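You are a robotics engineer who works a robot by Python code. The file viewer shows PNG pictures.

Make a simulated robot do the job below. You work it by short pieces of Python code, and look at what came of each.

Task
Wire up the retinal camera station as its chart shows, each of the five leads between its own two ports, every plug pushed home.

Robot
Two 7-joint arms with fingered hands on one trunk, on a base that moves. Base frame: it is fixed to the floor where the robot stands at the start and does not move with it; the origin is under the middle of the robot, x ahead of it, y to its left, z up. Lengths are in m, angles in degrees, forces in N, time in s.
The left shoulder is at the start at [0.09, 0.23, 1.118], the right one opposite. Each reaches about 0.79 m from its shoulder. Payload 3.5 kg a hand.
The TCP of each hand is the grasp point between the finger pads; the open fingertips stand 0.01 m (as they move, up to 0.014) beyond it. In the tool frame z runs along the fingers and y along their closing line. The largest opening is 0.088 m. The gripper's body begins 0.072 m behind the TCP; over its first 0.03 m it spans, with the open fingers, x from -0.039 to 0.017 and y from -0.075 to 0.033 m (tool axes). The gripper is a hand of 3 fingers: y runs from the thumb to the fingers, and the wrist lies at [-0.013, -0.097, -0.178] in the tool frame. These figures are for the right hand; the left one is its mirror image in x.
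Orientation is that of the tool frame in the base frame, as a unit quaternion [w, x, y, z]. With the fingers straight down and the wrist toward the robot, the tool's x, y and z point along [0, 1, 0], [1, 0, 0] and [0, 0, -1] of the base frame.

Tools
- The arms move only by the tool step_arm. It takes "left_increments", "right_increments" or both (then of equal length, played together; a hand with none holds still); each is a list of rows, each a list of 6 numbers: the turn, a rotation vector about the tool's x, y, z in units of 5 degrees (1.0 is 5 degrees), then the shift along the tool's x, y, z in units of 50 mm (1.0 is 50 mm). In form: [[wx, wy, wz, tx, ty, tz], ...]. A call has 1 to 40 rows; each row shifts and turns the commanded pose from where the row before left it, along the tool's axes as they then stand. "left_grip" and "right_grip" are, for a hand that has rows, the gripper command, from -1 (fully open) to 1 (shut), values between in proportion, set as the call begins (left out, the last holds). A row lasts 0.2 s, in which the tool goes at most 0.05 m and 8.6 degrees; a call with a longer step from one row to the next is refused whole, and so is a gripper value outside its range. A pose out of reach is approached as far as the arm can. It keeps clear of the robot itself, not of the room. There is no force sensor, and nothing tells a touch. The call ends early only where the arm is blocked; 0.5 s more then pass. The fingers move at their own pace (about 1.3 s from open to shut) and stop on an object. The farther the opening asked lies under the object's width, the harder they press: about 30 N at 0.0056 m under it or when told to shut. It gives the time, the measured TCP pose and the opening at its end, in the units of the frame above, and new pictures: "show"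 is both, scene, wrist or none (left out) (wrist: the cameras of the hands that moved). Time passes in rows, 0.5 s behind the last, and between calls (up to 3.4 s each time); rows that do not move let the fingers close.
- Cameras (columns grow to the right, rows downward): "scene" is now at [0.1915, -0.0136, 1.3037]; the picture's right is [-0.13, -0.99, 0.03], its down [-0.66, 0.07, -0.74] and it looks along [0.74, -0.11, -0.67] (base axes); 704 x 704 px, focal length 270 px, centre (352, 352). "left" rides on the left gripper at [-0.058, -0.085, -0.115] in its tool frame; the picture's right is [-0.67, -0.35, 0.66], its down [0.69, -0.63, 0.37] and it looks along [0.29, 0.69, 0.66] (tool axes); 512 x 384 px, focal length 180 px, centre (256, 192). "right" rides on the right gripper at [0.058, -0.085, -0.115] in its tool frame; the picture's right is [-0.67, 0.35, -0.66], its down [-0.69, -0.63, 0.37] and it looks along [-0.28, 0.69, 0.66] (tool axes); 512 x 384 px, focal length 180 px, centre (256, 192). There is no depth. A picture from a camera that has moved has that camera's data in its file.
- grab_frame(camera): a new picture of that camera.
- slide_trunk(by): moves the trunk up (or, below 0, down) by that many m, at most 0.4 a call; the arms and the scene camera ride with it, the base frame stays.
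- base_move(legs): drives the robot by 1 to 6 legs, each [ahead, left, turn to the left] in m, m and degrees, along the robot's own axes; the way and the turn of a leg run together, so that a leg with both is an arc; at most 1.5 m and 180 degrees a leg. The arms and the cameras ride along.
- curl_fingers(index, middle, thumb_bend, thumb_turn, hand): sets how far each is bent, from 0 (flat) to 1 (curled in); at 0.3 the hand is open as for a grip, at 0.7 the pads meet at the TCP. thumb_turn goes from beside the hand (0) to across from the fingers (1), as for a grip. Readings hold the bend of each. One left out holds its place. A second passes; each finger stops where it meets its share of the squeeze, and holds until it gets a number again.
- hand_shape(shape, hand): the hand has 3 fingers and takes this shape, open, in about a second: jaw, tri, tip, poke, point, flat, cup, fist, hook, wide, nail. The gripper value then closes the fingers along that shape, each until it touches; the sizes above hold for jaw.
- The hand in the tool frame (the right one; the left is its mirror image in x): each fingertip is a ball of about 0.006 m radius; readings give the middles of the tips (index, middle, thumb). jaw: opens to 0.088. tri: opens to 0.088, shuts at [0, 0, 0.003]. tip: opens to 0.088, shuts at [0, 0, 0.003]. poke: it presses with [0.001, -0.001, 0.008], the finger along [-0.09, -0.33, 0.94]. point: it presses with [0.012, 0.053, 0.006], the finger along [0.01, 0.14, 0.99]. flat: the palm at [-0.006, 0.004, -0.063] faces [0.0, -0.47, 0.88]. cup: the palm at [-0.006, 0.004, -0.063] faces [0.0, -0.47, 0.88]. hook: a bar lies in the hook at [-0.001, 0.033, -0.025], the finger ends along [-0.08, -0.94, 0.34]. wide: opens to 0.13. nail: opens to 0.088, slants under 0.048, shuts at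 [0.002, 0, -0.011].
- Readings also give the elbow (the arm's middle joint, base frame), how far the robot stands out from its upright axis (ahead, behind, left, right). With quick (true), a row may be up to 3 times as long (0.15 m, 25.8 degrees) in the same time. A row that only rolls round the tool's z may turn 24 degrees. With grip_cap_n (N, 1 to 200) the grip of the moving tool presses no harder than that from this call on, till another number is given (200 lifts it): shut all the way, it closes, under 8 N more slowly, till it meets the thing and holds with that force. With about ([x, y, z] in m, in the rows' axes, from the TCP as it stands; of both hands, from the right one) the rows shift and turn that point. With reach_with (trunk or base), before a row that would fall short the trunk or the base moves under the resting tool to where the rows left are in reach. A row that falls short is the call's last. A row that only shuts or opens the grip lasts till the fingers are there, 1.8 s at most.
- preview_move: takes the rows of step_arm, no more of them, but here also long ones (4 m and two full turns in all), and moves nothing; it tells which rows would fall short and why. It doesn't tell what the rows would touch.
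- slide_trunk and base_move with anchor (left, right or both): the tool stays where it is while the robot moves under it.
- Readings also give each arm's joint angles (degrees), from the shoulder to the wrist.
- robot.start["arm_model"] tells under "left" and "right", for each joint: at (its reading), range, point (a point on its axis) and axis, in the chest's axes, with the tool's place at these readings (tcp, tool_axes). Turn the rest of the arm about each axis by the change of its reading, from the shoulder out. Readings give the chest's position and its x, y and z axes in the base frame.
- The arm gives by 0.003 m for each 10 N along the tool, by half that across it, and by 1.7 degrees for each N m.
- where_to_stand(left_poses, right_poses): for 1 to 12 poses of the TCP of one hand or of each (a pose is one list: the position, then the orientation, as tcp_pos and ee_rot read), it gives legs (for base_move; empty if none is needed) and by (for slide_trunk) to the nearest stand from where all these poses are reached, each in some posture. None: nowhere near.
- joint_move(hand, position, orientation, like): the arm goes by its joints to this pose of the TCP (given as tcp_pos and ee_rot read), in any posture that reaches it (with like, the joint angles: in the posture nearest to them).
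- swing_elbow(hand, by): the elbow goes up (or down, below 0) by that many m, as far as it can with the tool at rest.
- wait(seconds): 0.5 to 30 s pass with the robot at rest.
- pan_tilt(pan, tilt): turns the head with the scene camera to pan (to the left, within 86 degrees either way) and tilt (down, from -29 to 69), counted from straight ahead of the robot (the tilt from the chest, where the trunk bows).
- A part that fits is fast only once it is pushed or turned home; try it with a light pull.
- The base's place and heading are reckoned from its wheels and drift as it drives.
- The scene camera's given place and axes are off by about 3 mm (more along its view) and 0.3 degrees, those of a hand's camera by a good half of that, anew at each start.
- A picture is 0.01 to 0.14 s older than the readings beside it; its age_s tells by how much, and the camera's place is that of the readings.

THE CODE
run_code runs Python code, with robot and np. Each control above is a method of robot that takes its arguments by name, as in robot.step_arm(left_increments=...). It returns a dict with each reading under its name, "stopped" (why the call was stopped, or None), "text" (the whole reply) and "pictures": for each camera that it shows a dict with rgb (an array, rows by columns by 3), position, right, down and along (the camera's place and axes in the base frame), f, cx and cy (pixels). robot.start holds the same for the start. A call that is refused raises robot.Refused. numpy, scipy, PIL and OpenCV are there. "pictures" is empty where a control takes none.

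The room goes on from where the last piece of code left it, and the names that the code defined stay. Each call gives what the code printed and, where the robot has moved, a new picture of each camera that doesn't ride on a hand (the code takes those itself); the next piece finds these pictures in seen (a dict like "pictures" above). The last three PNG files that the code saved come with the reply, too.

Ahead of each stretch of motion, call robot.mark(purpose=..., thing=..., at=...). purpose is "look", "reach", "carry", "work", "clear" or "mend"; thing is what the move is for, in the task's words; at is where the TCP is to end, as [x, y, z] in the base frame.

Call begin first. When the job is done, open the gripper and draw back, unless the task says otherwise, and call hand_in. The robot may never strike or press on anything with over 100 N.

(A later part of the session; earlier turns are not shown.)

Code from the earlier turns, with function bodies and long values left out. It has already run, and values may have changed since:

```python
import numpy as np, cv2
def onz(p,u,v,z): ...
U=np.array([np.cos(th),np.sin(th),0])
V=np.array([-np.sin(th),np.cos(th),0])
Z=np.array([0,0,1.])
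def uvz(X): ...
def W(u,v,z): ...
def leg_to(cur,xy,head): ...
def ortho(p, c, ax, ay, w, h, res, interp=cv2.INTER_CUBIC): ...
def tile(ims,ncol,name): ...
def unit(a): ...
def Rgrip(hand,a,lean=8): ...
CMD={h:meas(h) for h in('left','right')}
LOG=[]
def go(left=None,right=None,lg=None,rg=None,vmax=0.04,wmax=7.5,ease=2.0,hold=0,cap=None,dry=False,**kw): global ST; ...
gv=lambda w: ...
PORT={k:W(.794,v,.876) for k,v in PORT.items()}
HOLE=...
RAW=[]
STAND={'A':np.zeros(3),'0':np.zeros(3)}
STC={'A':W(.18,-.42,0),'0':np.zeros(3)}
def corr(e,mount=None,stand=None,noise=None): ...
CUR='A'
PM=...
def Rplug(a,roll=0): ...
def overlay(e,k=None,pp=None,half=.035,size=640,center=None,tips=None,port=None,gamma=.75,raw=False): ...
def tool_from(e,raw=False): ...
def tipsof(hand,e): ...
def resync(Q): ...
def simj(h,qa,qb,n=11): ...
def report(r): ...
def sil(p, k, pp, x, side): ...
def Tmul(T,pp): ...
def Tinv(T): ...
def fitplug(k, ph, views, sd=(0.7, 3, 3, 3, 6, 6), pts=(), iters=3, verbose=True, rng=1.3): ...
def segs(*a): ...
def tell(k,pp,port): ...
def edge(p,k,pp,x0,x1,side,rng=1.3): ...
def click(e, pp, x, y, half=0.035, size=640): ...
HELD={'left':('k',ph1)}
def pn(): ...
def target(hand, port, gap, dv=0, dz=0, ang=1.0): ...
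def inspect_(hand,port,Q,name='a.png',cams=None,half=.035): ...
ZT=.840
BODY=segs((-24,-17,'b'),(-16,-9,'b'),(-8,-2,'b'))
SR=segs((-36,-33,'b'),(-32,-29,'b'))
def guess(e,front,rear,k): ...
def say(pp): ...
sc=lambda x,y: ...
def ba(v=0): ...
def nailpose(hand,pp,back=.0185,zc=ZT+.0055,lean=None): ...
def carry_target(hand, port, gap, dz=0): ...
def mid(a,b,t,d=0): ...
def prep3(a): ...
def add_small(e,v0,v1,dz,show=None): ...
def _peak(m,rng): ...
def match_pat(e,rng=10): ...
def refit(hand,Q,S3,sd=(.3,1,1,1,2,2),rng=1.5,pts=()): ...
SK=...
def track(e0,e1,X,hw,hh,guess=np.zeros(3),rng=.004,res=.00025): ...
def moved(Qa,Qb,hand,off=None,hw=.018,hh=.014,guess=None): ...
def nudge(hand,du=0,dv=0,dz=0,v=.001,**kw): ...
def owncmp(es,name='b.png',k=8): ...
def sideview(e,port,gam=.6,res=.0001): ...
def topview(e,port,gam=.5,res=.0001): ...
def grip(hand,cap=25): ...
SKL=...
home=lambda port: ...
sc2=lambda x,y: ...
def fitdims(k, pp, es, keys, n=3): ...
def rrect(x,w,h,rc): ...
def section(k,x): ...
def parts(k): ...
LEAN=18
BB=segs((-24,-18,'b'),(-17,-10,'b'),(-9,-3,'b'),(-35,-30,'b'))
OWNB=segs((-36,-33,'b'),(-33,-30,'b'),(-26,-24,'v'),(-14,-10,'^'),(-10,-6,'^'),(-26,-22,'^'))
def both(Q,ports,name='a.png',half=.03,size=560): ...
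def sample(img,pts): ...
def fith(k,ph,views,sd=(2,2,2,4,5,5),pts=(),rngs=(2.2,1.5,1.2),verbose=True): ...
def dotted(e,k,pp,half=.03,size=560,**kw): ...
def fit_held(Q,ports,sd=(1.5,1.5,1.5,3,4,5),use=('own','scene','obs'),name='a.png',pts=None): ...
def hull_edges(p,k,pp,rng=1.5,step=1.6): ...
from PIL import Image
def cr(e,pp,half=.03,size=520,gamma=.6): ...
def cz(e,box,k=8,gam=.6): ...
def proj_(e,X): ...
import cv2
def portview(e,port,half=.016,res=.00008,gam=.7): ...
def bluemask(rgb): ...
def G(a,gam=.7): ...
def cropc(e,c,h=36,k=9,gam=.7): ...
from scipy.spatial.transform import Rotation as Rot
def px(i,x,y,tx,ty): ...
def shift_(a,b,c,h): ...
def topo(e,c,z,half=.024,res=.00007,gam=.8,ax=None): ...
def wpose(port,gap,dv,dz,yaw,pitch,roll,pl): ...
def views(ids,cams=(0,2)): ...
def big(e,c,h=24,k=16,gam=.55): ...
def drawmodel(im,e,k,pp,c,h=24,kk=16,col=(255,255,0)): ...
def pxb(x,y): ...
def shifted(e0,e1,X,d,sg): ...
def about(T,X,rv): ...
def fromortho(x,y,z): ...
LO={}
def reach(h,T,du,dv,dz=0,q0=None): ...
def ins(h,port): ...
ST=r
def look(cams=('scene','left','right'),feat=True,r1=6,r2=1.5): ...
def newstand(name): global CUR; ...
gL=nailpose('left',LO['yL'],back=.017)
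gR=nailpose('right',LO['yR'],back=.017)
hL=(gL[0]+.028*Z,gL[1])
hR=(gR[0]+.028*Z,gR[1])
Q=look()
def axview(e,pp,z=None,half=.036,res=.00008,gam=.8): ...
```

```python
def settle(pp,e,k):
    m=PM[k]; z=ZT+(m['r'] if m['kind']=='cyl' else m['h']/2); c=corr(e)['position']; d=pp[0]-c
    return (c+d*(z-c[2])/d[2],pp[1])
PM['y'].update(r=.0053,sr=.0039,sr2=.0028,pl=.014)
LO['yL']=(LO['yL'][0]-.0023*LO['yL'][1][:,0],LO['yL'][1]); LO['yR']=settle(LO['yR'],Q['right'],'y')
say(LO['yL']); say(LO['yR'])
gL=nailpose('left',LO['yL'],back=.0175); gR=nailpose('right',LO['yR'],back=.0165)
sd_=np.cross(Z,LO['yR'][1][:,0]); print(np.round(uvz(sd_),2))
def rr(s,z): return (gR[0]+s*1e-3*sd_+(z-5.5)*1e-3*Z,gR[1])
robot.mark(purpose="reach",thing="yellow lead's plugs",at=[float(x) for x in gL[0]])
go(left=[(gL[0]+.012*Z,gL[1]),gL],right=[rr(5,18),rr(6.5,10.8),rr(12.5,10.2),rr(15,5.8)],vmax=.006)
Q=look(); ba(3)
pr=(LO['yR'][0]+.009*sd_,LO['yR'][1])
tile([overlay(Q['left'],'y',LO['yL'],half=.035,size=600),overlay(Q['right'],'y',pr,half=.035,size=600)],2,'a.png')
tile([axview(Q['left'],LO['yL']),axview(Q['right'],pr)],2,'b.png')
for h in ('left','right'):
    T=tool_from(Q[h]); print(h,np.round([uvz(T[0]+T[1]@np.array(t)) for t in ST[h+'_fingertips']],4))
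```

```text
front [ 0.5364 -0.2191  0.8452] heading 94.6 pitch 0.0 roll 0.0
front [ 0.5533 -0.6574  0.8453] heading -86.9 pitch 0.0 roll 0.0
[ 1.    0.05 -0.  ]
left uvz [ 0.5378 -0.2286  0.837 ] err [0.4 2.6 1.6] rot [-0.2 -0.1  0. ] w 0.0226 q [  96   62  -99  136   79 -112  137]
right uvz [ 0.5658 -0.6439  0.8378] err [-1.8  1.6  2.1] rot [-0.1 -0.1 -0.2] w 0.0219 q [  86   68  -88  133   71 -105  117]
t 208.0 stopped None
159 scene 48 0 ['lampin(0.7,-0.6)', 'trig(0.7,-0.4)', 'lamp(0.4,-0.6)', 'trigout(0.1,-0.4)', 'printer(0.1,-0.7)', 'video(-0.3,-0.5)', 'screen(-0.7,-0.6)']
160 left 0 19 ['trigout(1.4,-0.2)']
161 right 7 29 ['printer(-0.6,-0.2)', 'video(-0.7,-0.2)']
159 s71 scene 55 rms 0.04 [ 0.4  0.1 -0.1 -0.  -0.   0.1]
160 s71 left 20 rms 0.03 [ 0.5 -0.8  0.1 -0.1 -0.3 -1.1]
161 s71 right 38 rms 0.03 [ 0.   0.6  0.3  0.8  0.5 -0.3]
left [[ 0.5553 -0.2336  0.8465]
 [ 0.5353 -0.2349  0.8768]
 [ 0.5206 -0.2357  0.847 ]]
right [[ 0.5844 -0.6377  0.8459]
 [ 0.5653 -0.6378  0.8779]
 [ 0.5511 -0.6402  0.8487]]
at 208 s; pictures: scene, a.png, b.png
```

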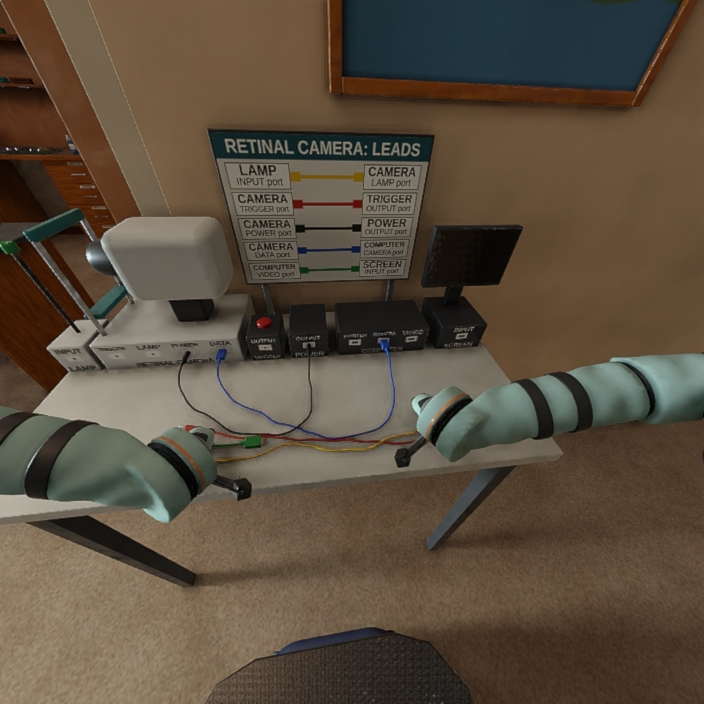

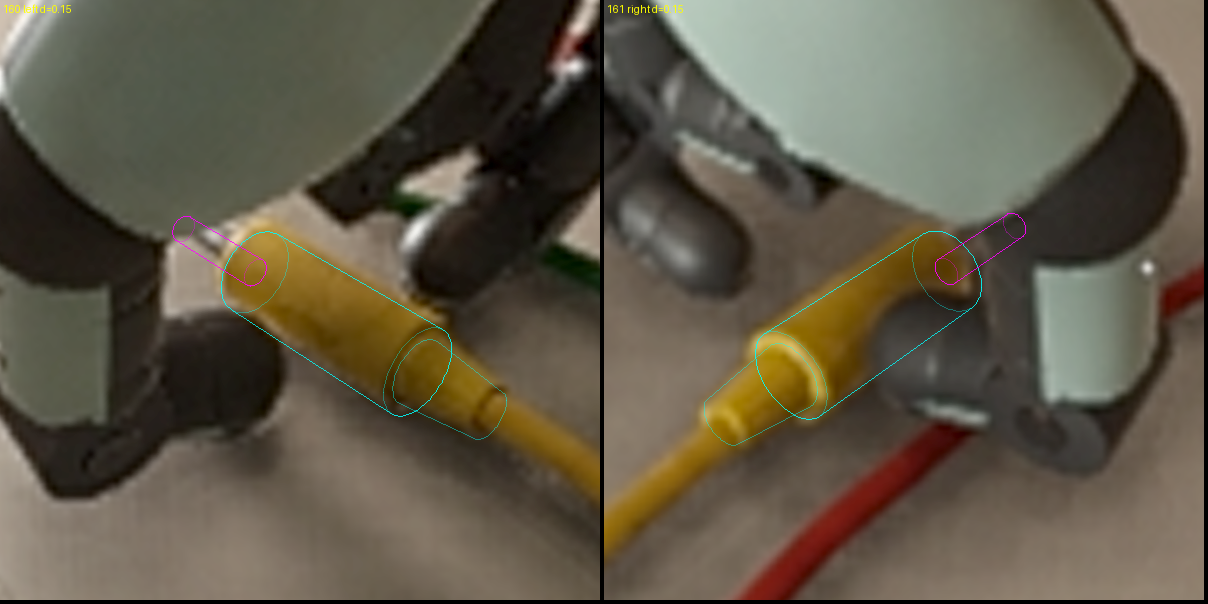

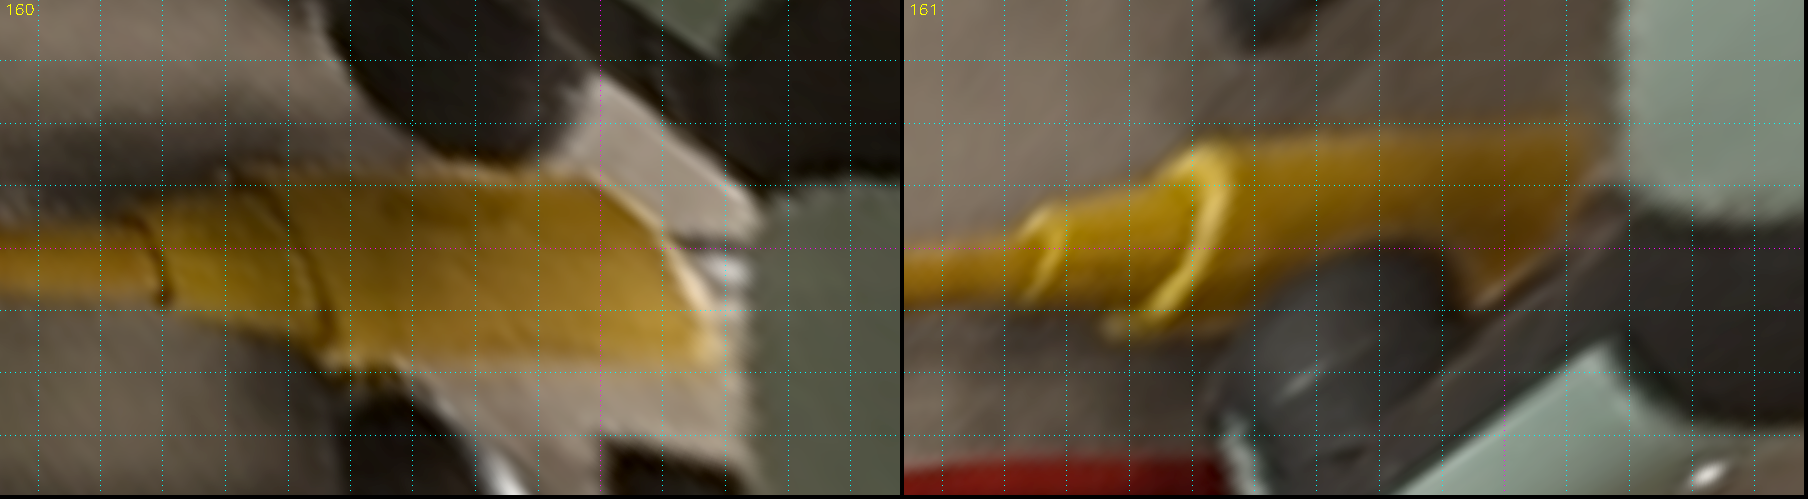

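```python
cR=CMD['right'][0]+CMD['right'][1]@np.array([.002,0,-.0113])
tR=about(CMD['right'],cR,Z*3.5); tR=(tR[0]-.003*sd_,tR[1])
robot.mark(purpose="reach",thing="yellow lead's plugs",at=[float(x) for x in tR[0]])
r=go(left=[CMD['left']],right=[tR],lg=1.0,rg=1.0,cap=5,ease=0,vmax=.002,wmax=2,hold=4)
r=go(left=[CMD['left']],right=[CMD['right']],lg=1.0,rg=1.0,cap=25,ease=0,hold=1)
print(r['left_fingertips'],r['right_fingertips'])
Q=look(); ba(3)
def pinched(h,e,k,back=.0175):
    T=tool_from(e); t=np.array(e['st'][h+'_fingertips']); c=T[0]+T[1]@((t[0]+t[2])/2)
    a=unit((T[1][:,0]*(1 if h=='left' else -1))*[1,1,0]); return (c+back*a,Rplug(a))
pL=pinched('left',Q['left'],'y'); pR=pinched('right',Q['right'],'y'); say(pL); say(pR)
tile([overlay(Q['left'],'y',pL,half=.035,size=600,tips=tipsof('left',Q['left'])),overlay(Q['right'],'y',pR,half=.035,size=600,tips=tipsof('right',Q['right']))],2,'a.png')
```

```text
left uvz [ 0.5381 -0.2283  0.8367] err [0.7 2.9 1.3] rot [-0.2 -0.1  0. ] w 0.0081 q [  96   62  -99  136   79 -112  137]
right uvz [ 0.5636 -0.6453  0.8378] err [-1.4  0.4  2.1] rot [-0.2  0.3 -0.2] w 0.0064 q [  85   69  -87  134   68 -102  113]
t 209.8 stopped None
left uvz [ 0.5382 -0.2284  0.8374] err [0.8 2.8 2. ] rot [-0.2 -0.1  0. ] w 0.0052 q [  96   62  -99  136   80 -112  137]
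right uvz [ 0.5634 -0.6453  0.8381] err [-1.6  0.4  2.4] rot [-0.2  0.1 -0.3] w 0.004 q [  85   69  -87  134   68 -102  113]
t 210.8 stopped None
[[-0.0029, 0.007, -0.0115], [0.0071, -0.002, -0.0486], [-0.0023, -0.0094, -0.0118]] [[0.0034, 0.0068, -0.0097], [-0.0073, -0.002, -0.0488], [0.0018, -0.0123, -0.0117]]
162 scene 48 0 ['lampin(0.2,-0.3)', 'trig(0.3,-0.2)', 'lamp(0.2,-0.3)', 'trigout(-0.0,-0.3)', 'printer(0.1,-0.6)', 'video(-0.2,-0.3)', 'screen(-0.5,-0.4)']
163 left 0 20 ['trigout(1.3,-0.1)']
164 right 9 31 ['printer(0.2,-0.5)', 'video(-0.0,-0.3)']
162 s73 scene 55 rms 0.03 [ 0.3  0.1 -0.   0.  -0.   0.2]
163 s73 left 21 rms 0.03 [ 0.5 -0.8  0.   0.2 -0.2 -1. ]
164 s73 right 42 rms 0.04 [ 0.1  0.1  0.3  1.4  0.1 -0.8]
front [ 0.536  -0.2183  0.8475] heading 94.4 pitch 0.0 roll 0.0
front [ 0.5635 -0.6567  0.8467] heading -83.6 pitch 0.0 roll 0.0
at 211 s; pictures: scene, a.png
```

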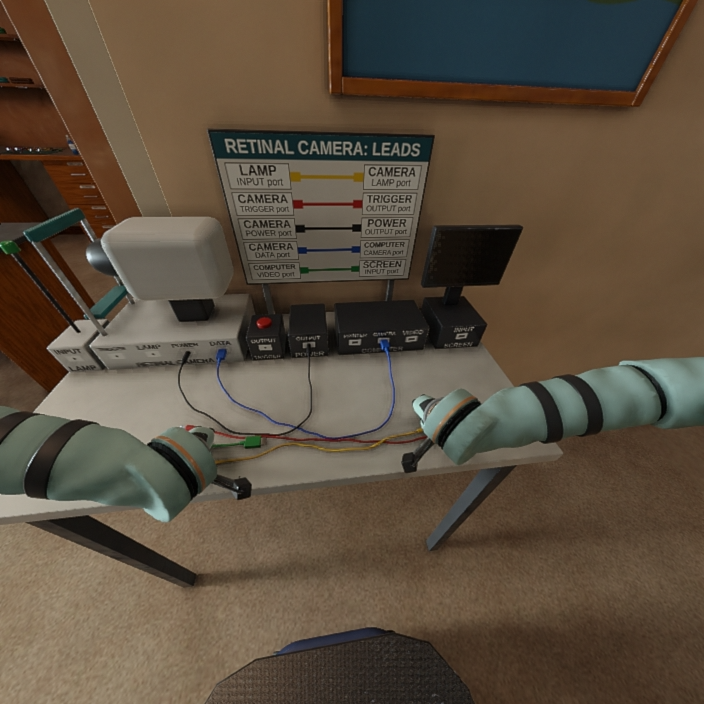

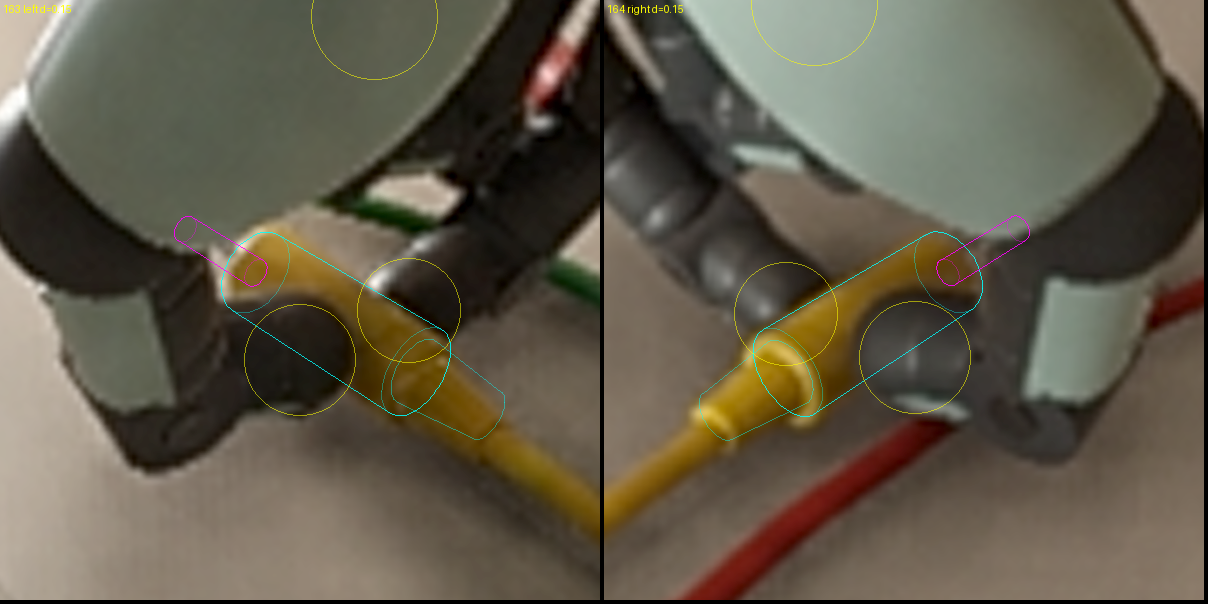

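```python
HELD['left']=('y',Tmul(Tinv(tool_from(Q['left'])),pL)); HELD['right']=('y',Tmul(Tinv(tool_from(Q['right'])),pR))
resync(Q)
pl_,Rl=CMD['left']; pr_,Rr=CMD['right']
robot.mark(purpose="carry",thing="yellow lead",at=[float(x) for x in pl_+.085*Z])
go(left=[(pl_+.016*Z,Rl),(pl_+.085*Z-.003*V+.01*U,Rl)],right=[(pr_+.016*Z,Rr),(pr_+.085*Z+.003*V,Rr)],vmax=.011,ease=4)
Q=look(); ba(3)
ims=[]
for h in ('left','right'):
    ims.append(overlay(Q[h],'y',Tmul(tool_from(Q[h]),HELD[h][1]),half=.035,size=600,tips=tipsof(h,Q[h])))
tile(ims,2,'a.png')
tile([G(Q['left']['raw']['rgb'],.8).resize((900,675)),G(Q['right']['raw']['rgb'],.8).resize((900,675))],2,'b.png')
```

```text
left cmd moved by [0.6 1.5 1.9] [-0.23  0.05 -0.21]
right cmd moved by [-0.1  0.9  1.7] [-0.03  0.1  -0.16]
left uvz [ 0.5477 -0.2329  0.9207] err [-0.4 -0.3 -1.5] rot [ 0.7 -0.  -0. ] w 0.005 q [ 107   67  -93  137   95 -113  131]
right uvz [ 0.563  -0.641   0.9203] err [-1.9  0.8 -2.1] rot [-0.2  0.1 -0.2] w 0.003 q [  96   74  -83  137   85 -105  110]
t 213.7 stopped None
165 scene 48 0 ['lampin(0.4,-0.3)', 'trig(0.2,-0.3)', 'lamp(0.2,-0.2)', 'trigout(0.0,-0.5)', 'printer(0.1,-0.3)', 'video(-0.2,-0.2)', 'screen(-0.3,-0.1)']
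166 left 1 22 ['trigout(0.6,-0.2)']
167 right 16 35 ['printer(0.9,-1.2)', 'video(0.8,-1.1)']
165 s74 scene 55 rms 0.04 [ 0.2  0.2 -0.1  0.1 -0.1 -0. ]
166 s74 left 24 rms 0.02 [ 0.5 -0.5 -0.  -0.4 -0.2  0.4]
167 s74 right 53 rms 0.05 [-0.1 -0.7  0.2  0.  -2.6 -0.5]
at 214 s; pictures: scene, a.png, b.png
```

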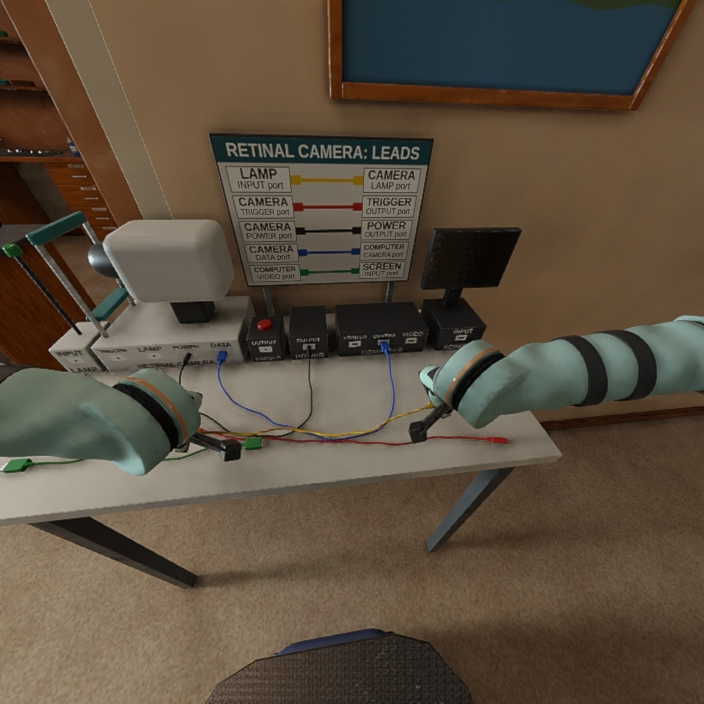

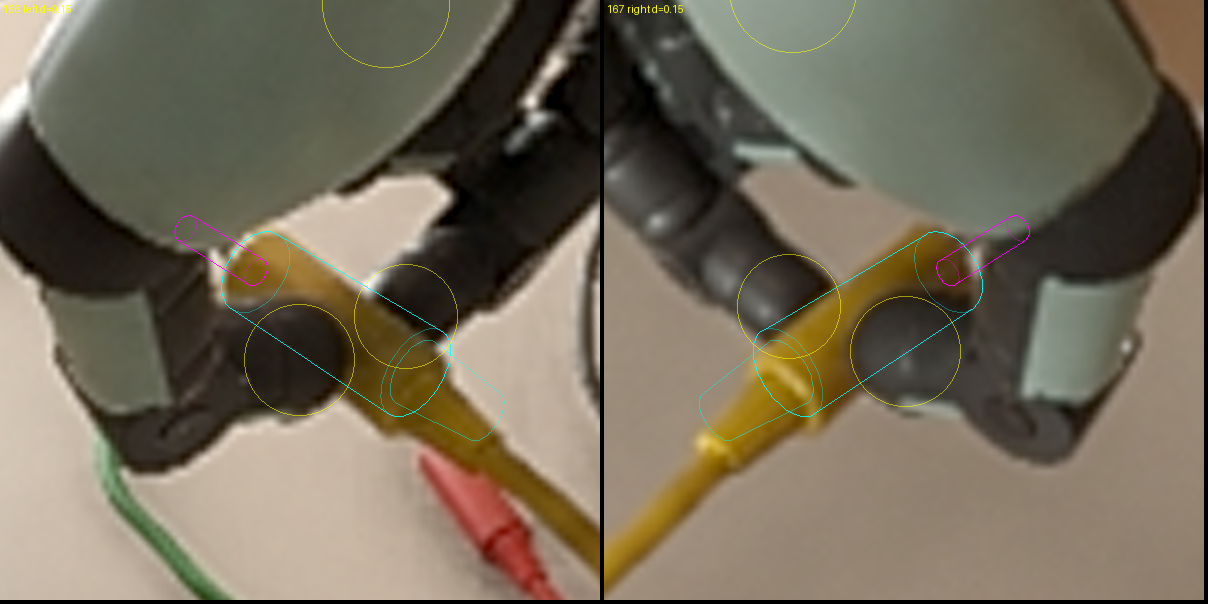

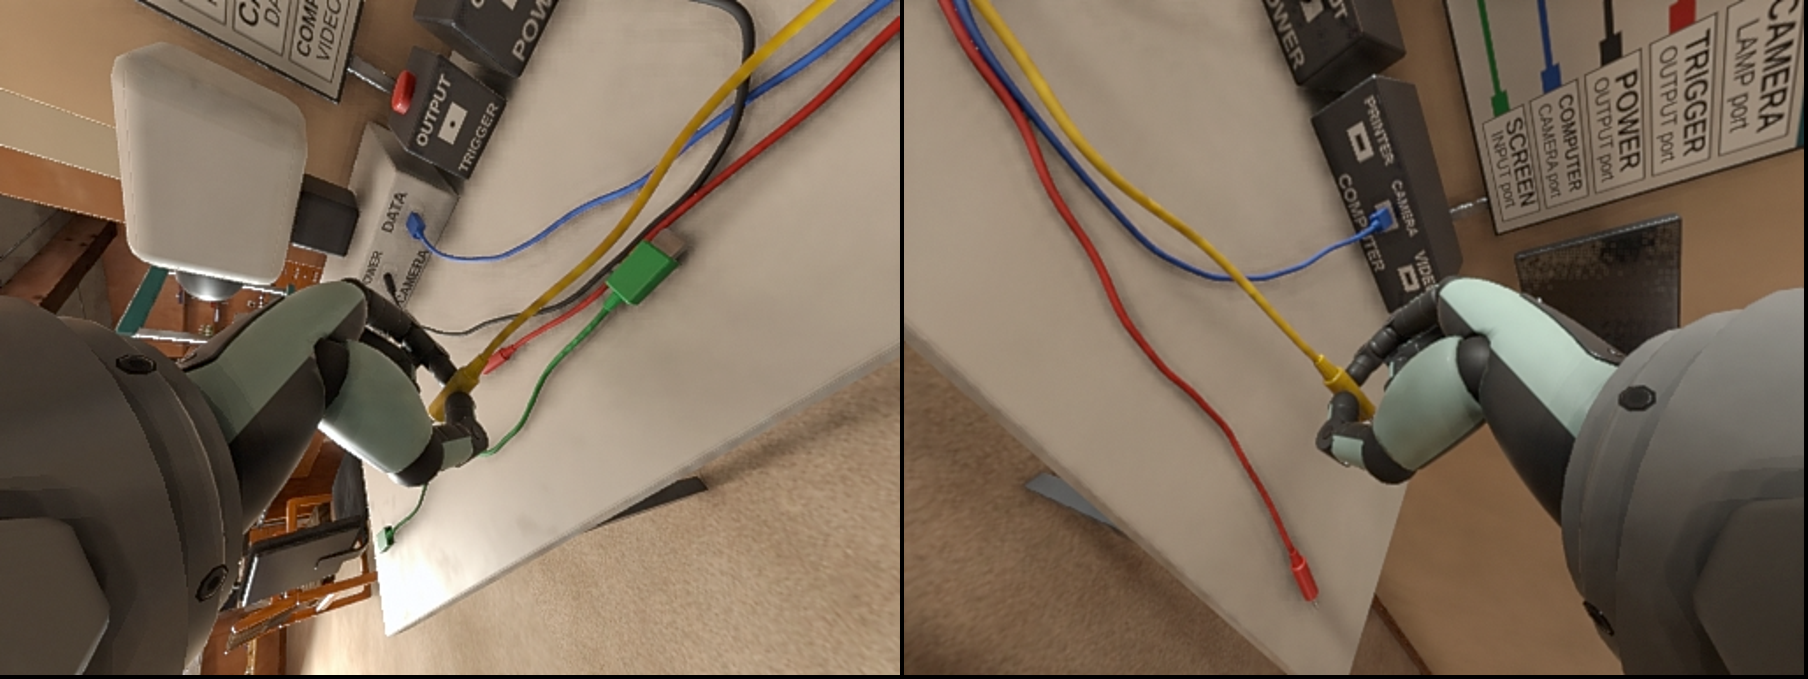

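```python
print([(i,r.get('clock'),r.get('left_shape','')[:1],r.get('left_grip_width'),r.get('right_shape','')[:1],r.get('right_grip_width')) for i,r in enumerate(LOG[:50])])
SY=[(-36,-33,1),(-36,-33,-1),(-33,-29,1),(-33,-29,-1),(-26,-23,-1),(-15,-11,1),(-11,-7,1),(-7,-3,1)]
ims=[]
for h in ('left','right'):
    k,ph=HELD[h]; T=tool_from(Q[h])
    c_=ph[0]-.0175*ph[1][:,0]; Rn=ph[1]@Rot.from_euler('y',-7,degrees=True).as_matrix(); ph=(c_+.0175*Rn[:,0],Rn)
    ph=fith(k,ph,[(Q[h],T)],sd=(1.5,.7,1.5,.1,5,5)); HELD[h]=(k,ph); say(Tmul(T,ph))
    t=np.array(ST[h+'_fingertips']); print(h,'tips in plug frame',np.round((t[[0,2]]-ph[0])@ph[1]*1e3,1))
    ims.append(dotted(Q[h],k,Tmul(T,ph)))
tile(ims,2,'a.png')
```

```text
[(0, 6.6, 'j', 0.0304, 'j', 0.0309), (1, 8.2, 'j', 0.017, 'j', 0.0309), (2, 8.9, 'j', 0.017, 'j', 0.0309), (3, 10.4, 'j', 0.0048, 'j', 0.0309), (4, 11.8, 'j', 0.006, 'j', 0.0309), (5, 15.5, 'j', 0.0061, 'j', 0.0309), (6, 17.1, 'j', 0.0061, 'j', 0.0192), (7, 18.7, 'j', 0.0052, 'j', 0.0194), (8, 22.1, 'j', 0.0052, 'j', 0.0194), (9, 23.8, 'j', 0.0052, 'j', 0.0198), (10, 24.5, 'j', 0.0052, 'j', 0.0073), (11, 28.7, 'j', 0.0059, 'j', 0.0), (12, 31.1, 'j', 0.0059, 'j', 0.0), (13, 32.4, 'j', 0.0, 'j', 0.0), (14, 33.3, 'j', 0.0, 'n', 0.0776), (15, 36.8, 'j', 0.0, 'n', 0.0202), (16, 45.6, 'j', 0.0, 'n', 0.0207), (17, 47.7, 'j', 0.0, 'n', 0.009), (18, 55.7, 'j', 0.0, 'n', 0.0065), (19, 58.2, 'j', 0.0, 'n', 0.005), (20, 68.8, 'j', 0.0, 'n', 0.0049), (21, 77.2, 'j', 0.0, 'n', 0.0052), (22, 84.1, 'j', 0.0, 'n', 0.0056), (23, 92.1, 'j', 0.0, 'n', 0.0056), (24, 100.4, 'j', 0.0, 'n', 0.0046), (25, 108.8, 'j', 0.0, 'n', 0.0037), (26, 116.6, 'j', 0.0, 'n', 0.0038), (27, 124.4, 'j', 0.0, 'n', 0.0042), (28, 131.5, 'j', 0.0, 'n', 0.0058), (29, 138.6, 'j', 0.0, 'n', 0.0216), (30, 140.4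, 'j', 0.0, 'n', 0.0216), (31, 141.7, 'n', 0.0791, 'n', 0.0216), (32, 143.9, 'n', 0.019, 'n', 0.0216), (33, 145.6, 'n', 0.0196, 'n', 0.0216), (34, 147.1, 'n', 0.009, 'n', 0.0216), (35, 147.9, 'n', 0.0069, 'n', 0.0216), (36, 149.8, 'n', 0.0063, 'n', 0.0216), (37, 150.8, 'n', 0.0063, 'n', 0.0216), (38, 152.3, 'n', 0.0063, 'n', 0.0216), (39, 154.4, 'n', 0.0065, 'n', 0.0216), (40, 155.6, 'n', 0.0075, 'n', 0.0216), (41, 157.2, 'n', 0.0266, 'n', 0.0216), (42, 161.4, 'n', 0.0266, 'n', 0.027), (43, 162.9, 'n', 0.0266, 'n', 0.0277), (44, 164.4, 'n', 0.0266, 'n', 0.0139), (45, 165.3, 'n', 0.0266, 'n', 0.0126), (46, 167.8, 'n', 0.0266, 'n', 0.0114), (47, 169.8, 'n', 0.0271, 'n', 0.0114), (48, 171.3, 'n', 0.0162, 'n', 0.0114), (49, 172.2, 'n', 0.0133, 'n', 0.0114)]
change [ 0.1   0.43 -1.08  0.   -1.34  0.4 ] +- [0.82 0.71 0.78 0.1  3.44 2.94] tip sd [1.07 1.23] n [20] med [0.4]
front [ 0.5453 -0.2218  0.9314] heading 94.8 pitch 8.8 roll 0.0
left tips in plug frame [[-17.5  -8.7   0.1]
 [-17.2   7.9   1.7]]
change [-1.81  0.   -0.28 -0.    6.54  8.35] +- [0.72 0.6  0.68 0.1  1.79 1.5 ] tip sd [0.6  0.75] n [30] med [0.4]
front [ 0.563  -0.6517  0.9308] heading -75.4 pitch 0.4 roll -0.7
right tips in plug frame [[-14.3  11.5  -1.5]
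 [-15.8  -5.6  -0.6]]
at 214 s; pictures: a.png
```

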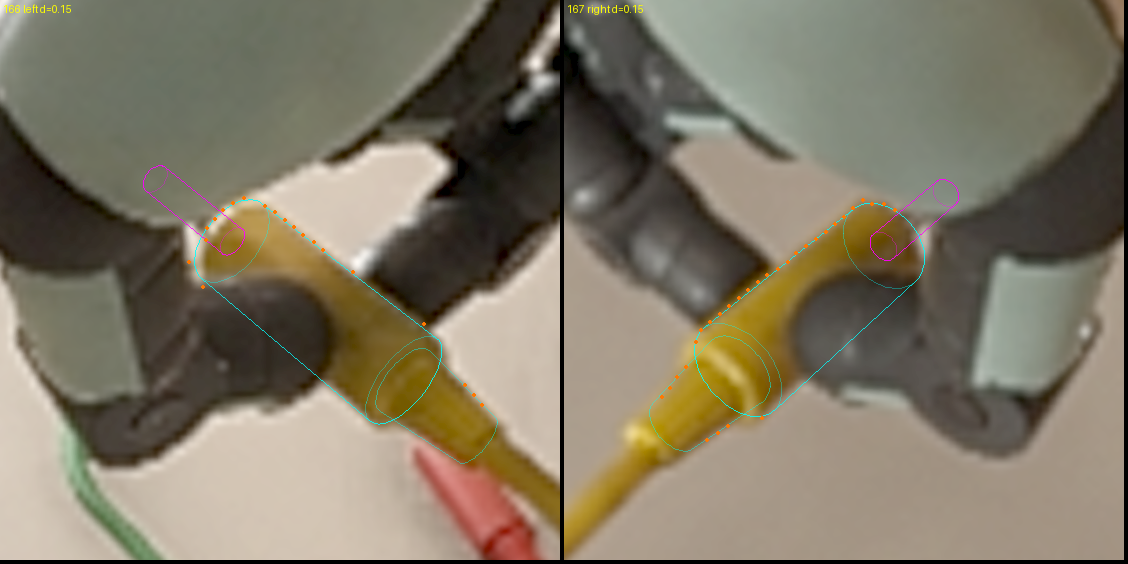

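```python
p=corr(Q['scene']); print([np.round(uvz(np.array(onz(p,x,y,0))),2) for x,y in ((190,586),(432,550))])
def odo(u,v):
    s=STAND[CUR]; X=W(u,v,0); c=STC[CUR]
    return Rot.from_rotvec([0,0,-s[2]*1e-3]).as_matrix()@(X-c-np.r_[s[:2]*1e-3,0])+c, 7.7-np.degrees(s[2]*1e-3)
X,hd=odo(.10,-.12); leg=leg_to(ST['robot x, y, heading'],X,hd); print(leg)
robot.mark(purpose="carry",thing="yellow lead to LAMP INPUT and CAMERA LAMP",at=[float(x) for x in PORT['lampin']-.05*U])
r=robot.base_move(legs=[leg]); ST=r; LOG.append(r); print(r['stopped'],r['robot x, y, heading'],r['left_grip_width'],r['right_grip_width'])
newstand('B')
Q=look(r1=14,r2=7); ba(3); print(STAND); resync(Q)
ims=[]
for h in ('left','right'):
    ims.append(overlay(Q[h],'y',Tmul(tool_from(Q[h]),HELD[h][1]),half=.03,size=560,tips=tipsof(h,Q[h])))
tile(ims,2,'a.png')
tile([G(Q['left']['raw']['rgb'],.8).resize((900,675)),G(Q['right']['raw']['rgb'],.8).resize((900,675))],2,'b.png')
```

```text
[array([0.53, 0.08, 0.  ]), array([ 0.53, -0.84,  0.  ])]
[-0.003108590527348606, 0.31244902110121603, 0.04383169596233394]
None [0.1151, -0.1023, 8.4] 0.0049 0.0031
168 scene 48 0 ['lampin(-0.5,0.2)', 'trig(-0.5,0.4)', 'lamp(-0.4,0.7)', 'trigout(0.2,1.1)', 'printer(1.4,2.0)', 'video(2.6,2.5)', 'screen(3.9,2.6)']
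169 left 0 4 ['lampin(-1.4,1.8)', 'trig(-1.0,1.8)', 'lamp(-0.5,1.8)']
170 right 22 12 ['trigout(0.3,0.8)', 'video(3.4,1.3)', 'screen(5.3,1.4)']
168 s75 scene 55 rms 0.04 [ 0.1  0.  -0.   0.1 -0.1 -0.1]
169 s75 left 7 rms 0.07 [-0.6  0.2 -0.7 -0.8  1.   0.8]
170 s75 right 37 rms 0.04 [ 0.  -0.4  0.1  0.2  0.5  0.3]
{'A': array([0., 0., 0.]), '0': array([-0.8018, -2.6927,  1.5592]), 'A2': array([-0.5981, -0.8352, -0.7773]), 'B': array([-1.8021,  1.4456, -3.7778])}
left cmd moved by [ -5.5 313.1  -2.8] [0.45 0.07 0.11]
right cmd moved by [ -5.4 313.8  -2.1] [-0.13  0.08 -0.04]
at 216 s; pictures: scene, a.png, b.png
```

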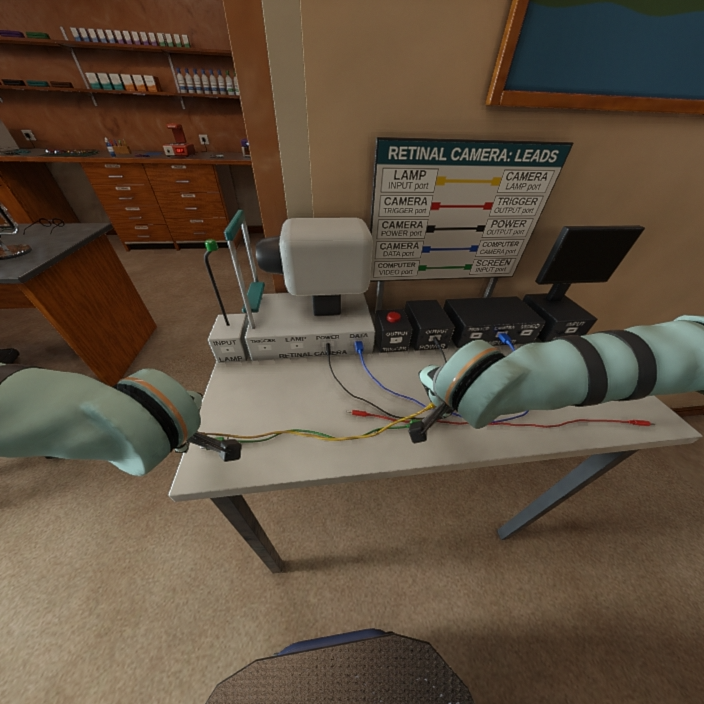

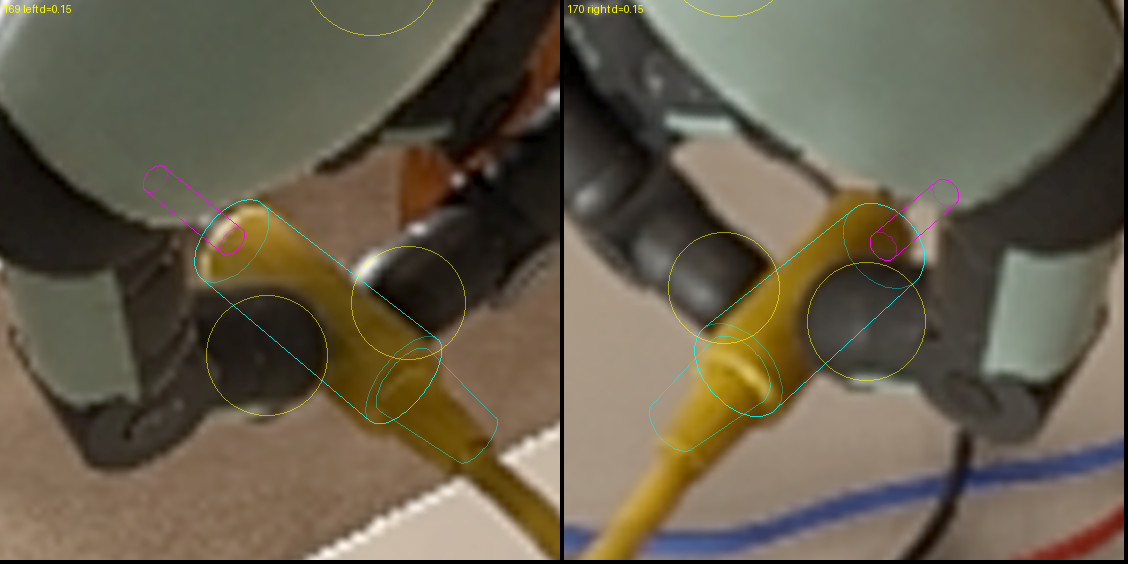

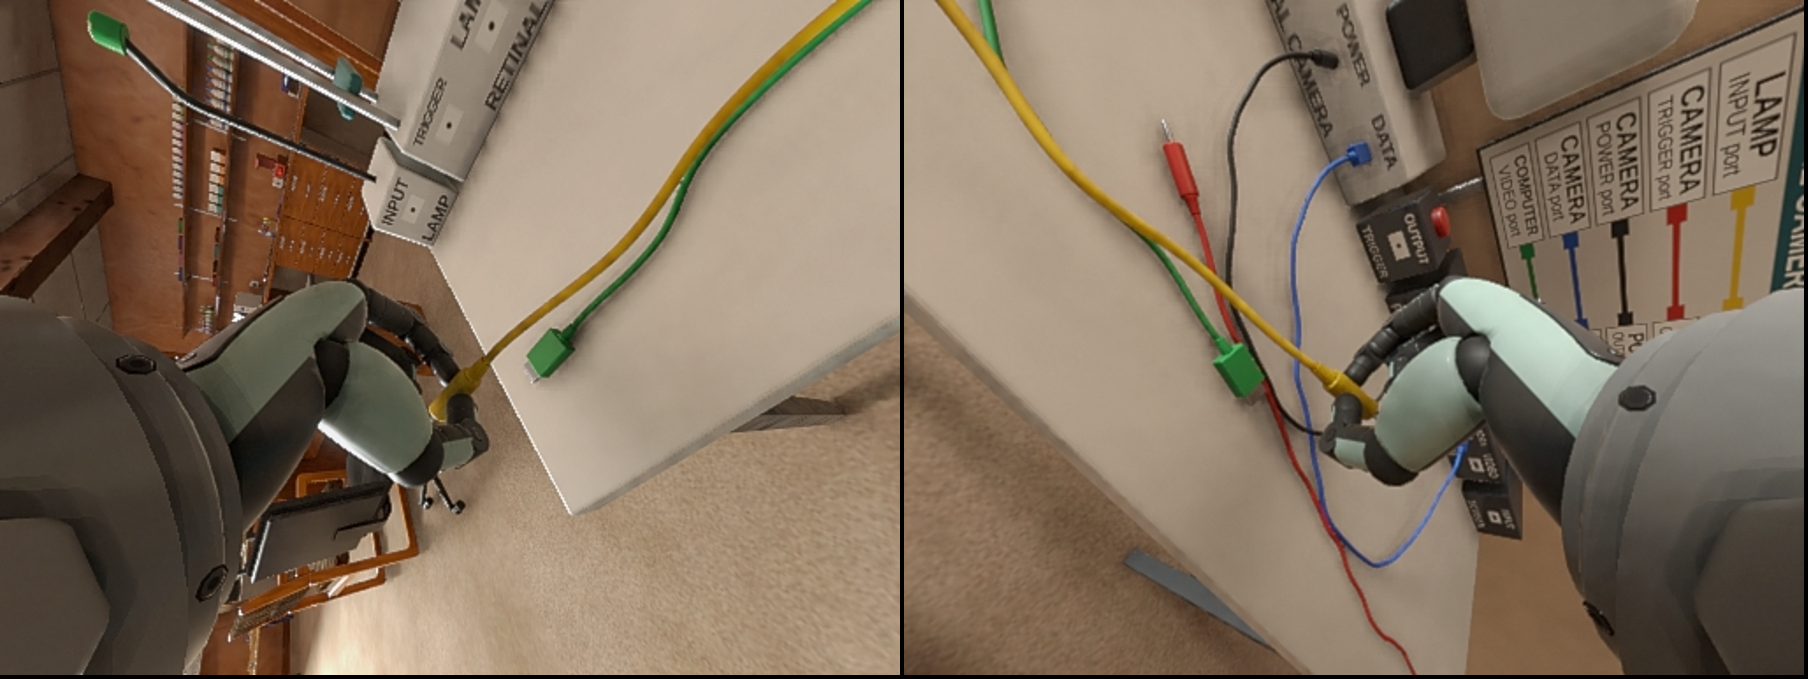

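```python
def levelheld(h,k,pitch,back=.0175):
    T=tool_from(Q[h]); t=np.array(ST[h+'_fingertips']); c=np.array([.002 if h=='right' else -.002,-.0012,-.0108])
    R0=Rgrip(h,U,LEAN).T@Rplug(U); Rn=R0@Rot.from_euler('y',-pitch,degrees=True).as_matrix()
    return (c+back*Rn[:,0],Rn)
ims=[]
for h in ('left','right'):
    T=tool_from(Q[h]); ph=fith('y',levelheld(h,'y',13),[(Q[h],T)],sd=(1.5,.7,1.5,.1,6,1.5)); HELD[h]=('y',ph); say(Tmul(T,ph)); ims.append(dotted(Q[h],'y',Tmul(T,ph)))
tile(ims,2,'a.png')
def pre(h,port,tipgap,lean):
    k,ph=HELD[h]; R=Rgrip(h,U,lean); a=R@ph[1][:,0]
    R=Rot.from_rotvec([0,0,np.arctan2(U[1],U[0])-np.arctan2(a[1],a[0])]).as_matrix()@R
    return (PORT[port]-tipgap*U-R@(ph[0]+PM[k]['pl']*ph[1][:,0]),R)
tL=pre('left','lampin',.014,12); tR=pre('right','lamp',.014,12)
def wps(h,t):
    a=CMD[h]; A=uvz(a[0]); B=uvz(t[0]); out=[]
    for f,u,z in ((.08,.655,.922),(.55,.712,.905)):
        out.append((W(u,A[1]*(1-f)+B[1]*f,z),mid(a,t,f)[1]))
    return out+[t]
WL=wps('left',tL); WR=wps('right',tR); print(np.round([uvz(w[0]) for w in WL+WR],3))
go(left=WL,right=WR,vmax=.026,wmax=6.5,dry=True)
print(reach('left',tL,0,0) if False else '')
```

```text
change [-1.56 -0.02 -2.47 -0.    2.3   0.13] +- [0.8  0.67 0.83 0.1  1.7  1.46] tip sd [0.76 0.96] n [18] med [0.1]
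front [0.5406 0.0911 0.9304] heading 94.6 pitch 10.9 roll 0.1
change [ 0.81  0.04  0.34 -0.   -6.69  0.27] +- [0.67 0.6  0.77 0.1  1.95 1.51] tip sd [0.71 0.95] n [18] med [0.5]
front [ 0.5597 -0.3406  0.9344] heading -83.3 pitch 19.8 roll -0.3
[[ 0.655  0.081  0.922]
 [ 0.712  0.081  0.905]
 [ 0.75   0.081  0.871]
 [ 0.655 -0.308  0.922]
 [ 0.712 -0.189  0.905]
 [ 0.748 -0.074  0.866]]
20 every row is in reach
left fingertips at the last pose, as now bent (base frame): [[0.727, 0.174, 0.883], [0.728, 0.183, 0.922], [0.726, 0.192, 0.883]]
right fingertips at the last pose, as now bent (base frame): [[0.746, 0.032, 0.875], [0.748, 0.025, 0.917], [0.751, 0.015, 0.878]]
at 216 s; pictures: scene, a.png
```

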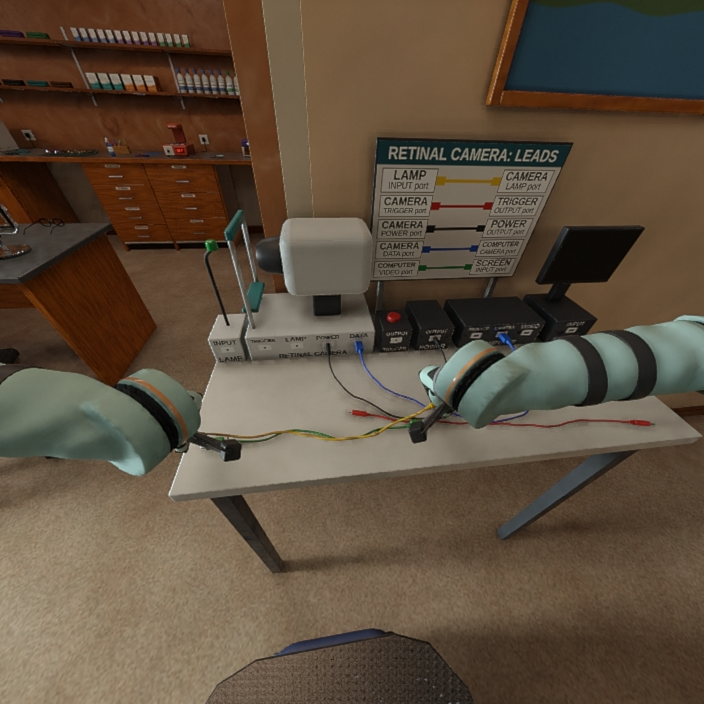

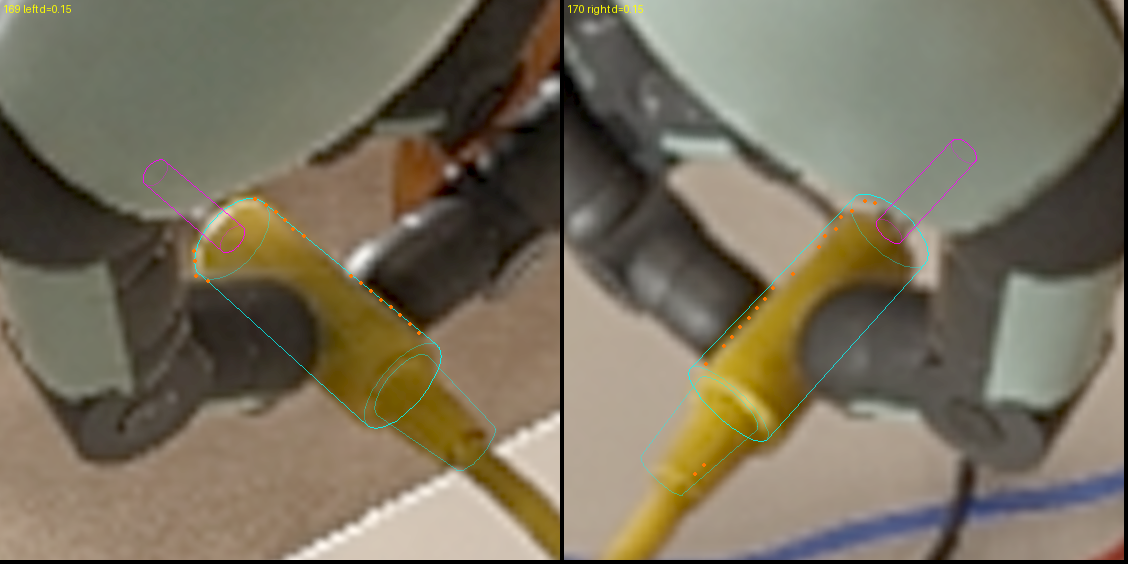

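```python
robot.mark(purpose="carry",thing="yellow lead to LAMP INPUT and CAMERA LAMP",at=[float(x) for x in tL[0]])
go(left=WL,right=WR,vmax=.026,wmax=6.5)
Q=look(r1=8,r2=3); ba(3); resync(Q)
ims=[]
for h,o,port in (('left','right','lampin'),('right','left','lamp')):
    pw=Tmul(tool_from(Q[h]),HELD[h][1]); tell('y',pw,port)
    ims+=[overlay(Q[c_],'y',pw,half=.035,size=600,port=port) for c_ in (h,o,'scene')]
tile(ims,3,'a.png')
tile([G(Q['left']['raw']['rgb'],.8).resize((900,675)),G(Q['right']['raw']['rgb'],.8).resize((900,675))],2,'b.png')
```

```text
left uvz [0.7496 0.0817 0.8728] err [-0.   0.4  1.3] rot [-0.1 -0.3  0.2] w 0.0042 q [ 80  52 -60  61 135 -77 -55]
right uvz [ 0.7465 -0.0762  0.866 ] err [-1.1 -1.7 -0.2] rot [-0.1 -0.2  0.1] w 0.0018 q [ 89  22 -60  50 114 -69 -37]
t 221.4 stopped None
171 scene 48 0 ['trig(0.3,-0.4)', 'video(0.2,-0.0)', 'screen(-0.1,-0.2)']
172 left 1 0 []
173 right 0 10 []
171 s76 scene 51 rms 0.04 [ 0.2 -0.  -0.1 -0.  -0.1 -0. ]
172 s76 left 1 rms 0.01 [-0.2 -0.1  0.2 -0.5 -0.3 -0.6]
173 s76 right 10 rms 0.04 [-0.6 -0.4  0.4 -0.1  0.4  0.3]
left cmd moved by [-0.4  2.9 -0.2] [ 0.16 -0.23  0.  ]
right cmd moved by [-0.3 -1.6  0.5] [-0.18 -0.12  0.12]
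tip-port mm [-14.49   2.8   -0.11] yaw -0.0 pitch 4.9 roll 0.1
tip-port mm [-14.34  -1.49   0.5 ] yaw 0.2 pitch 13.8 roll -0.2
at 222 s; pictures: scene, a.png, b.png
```

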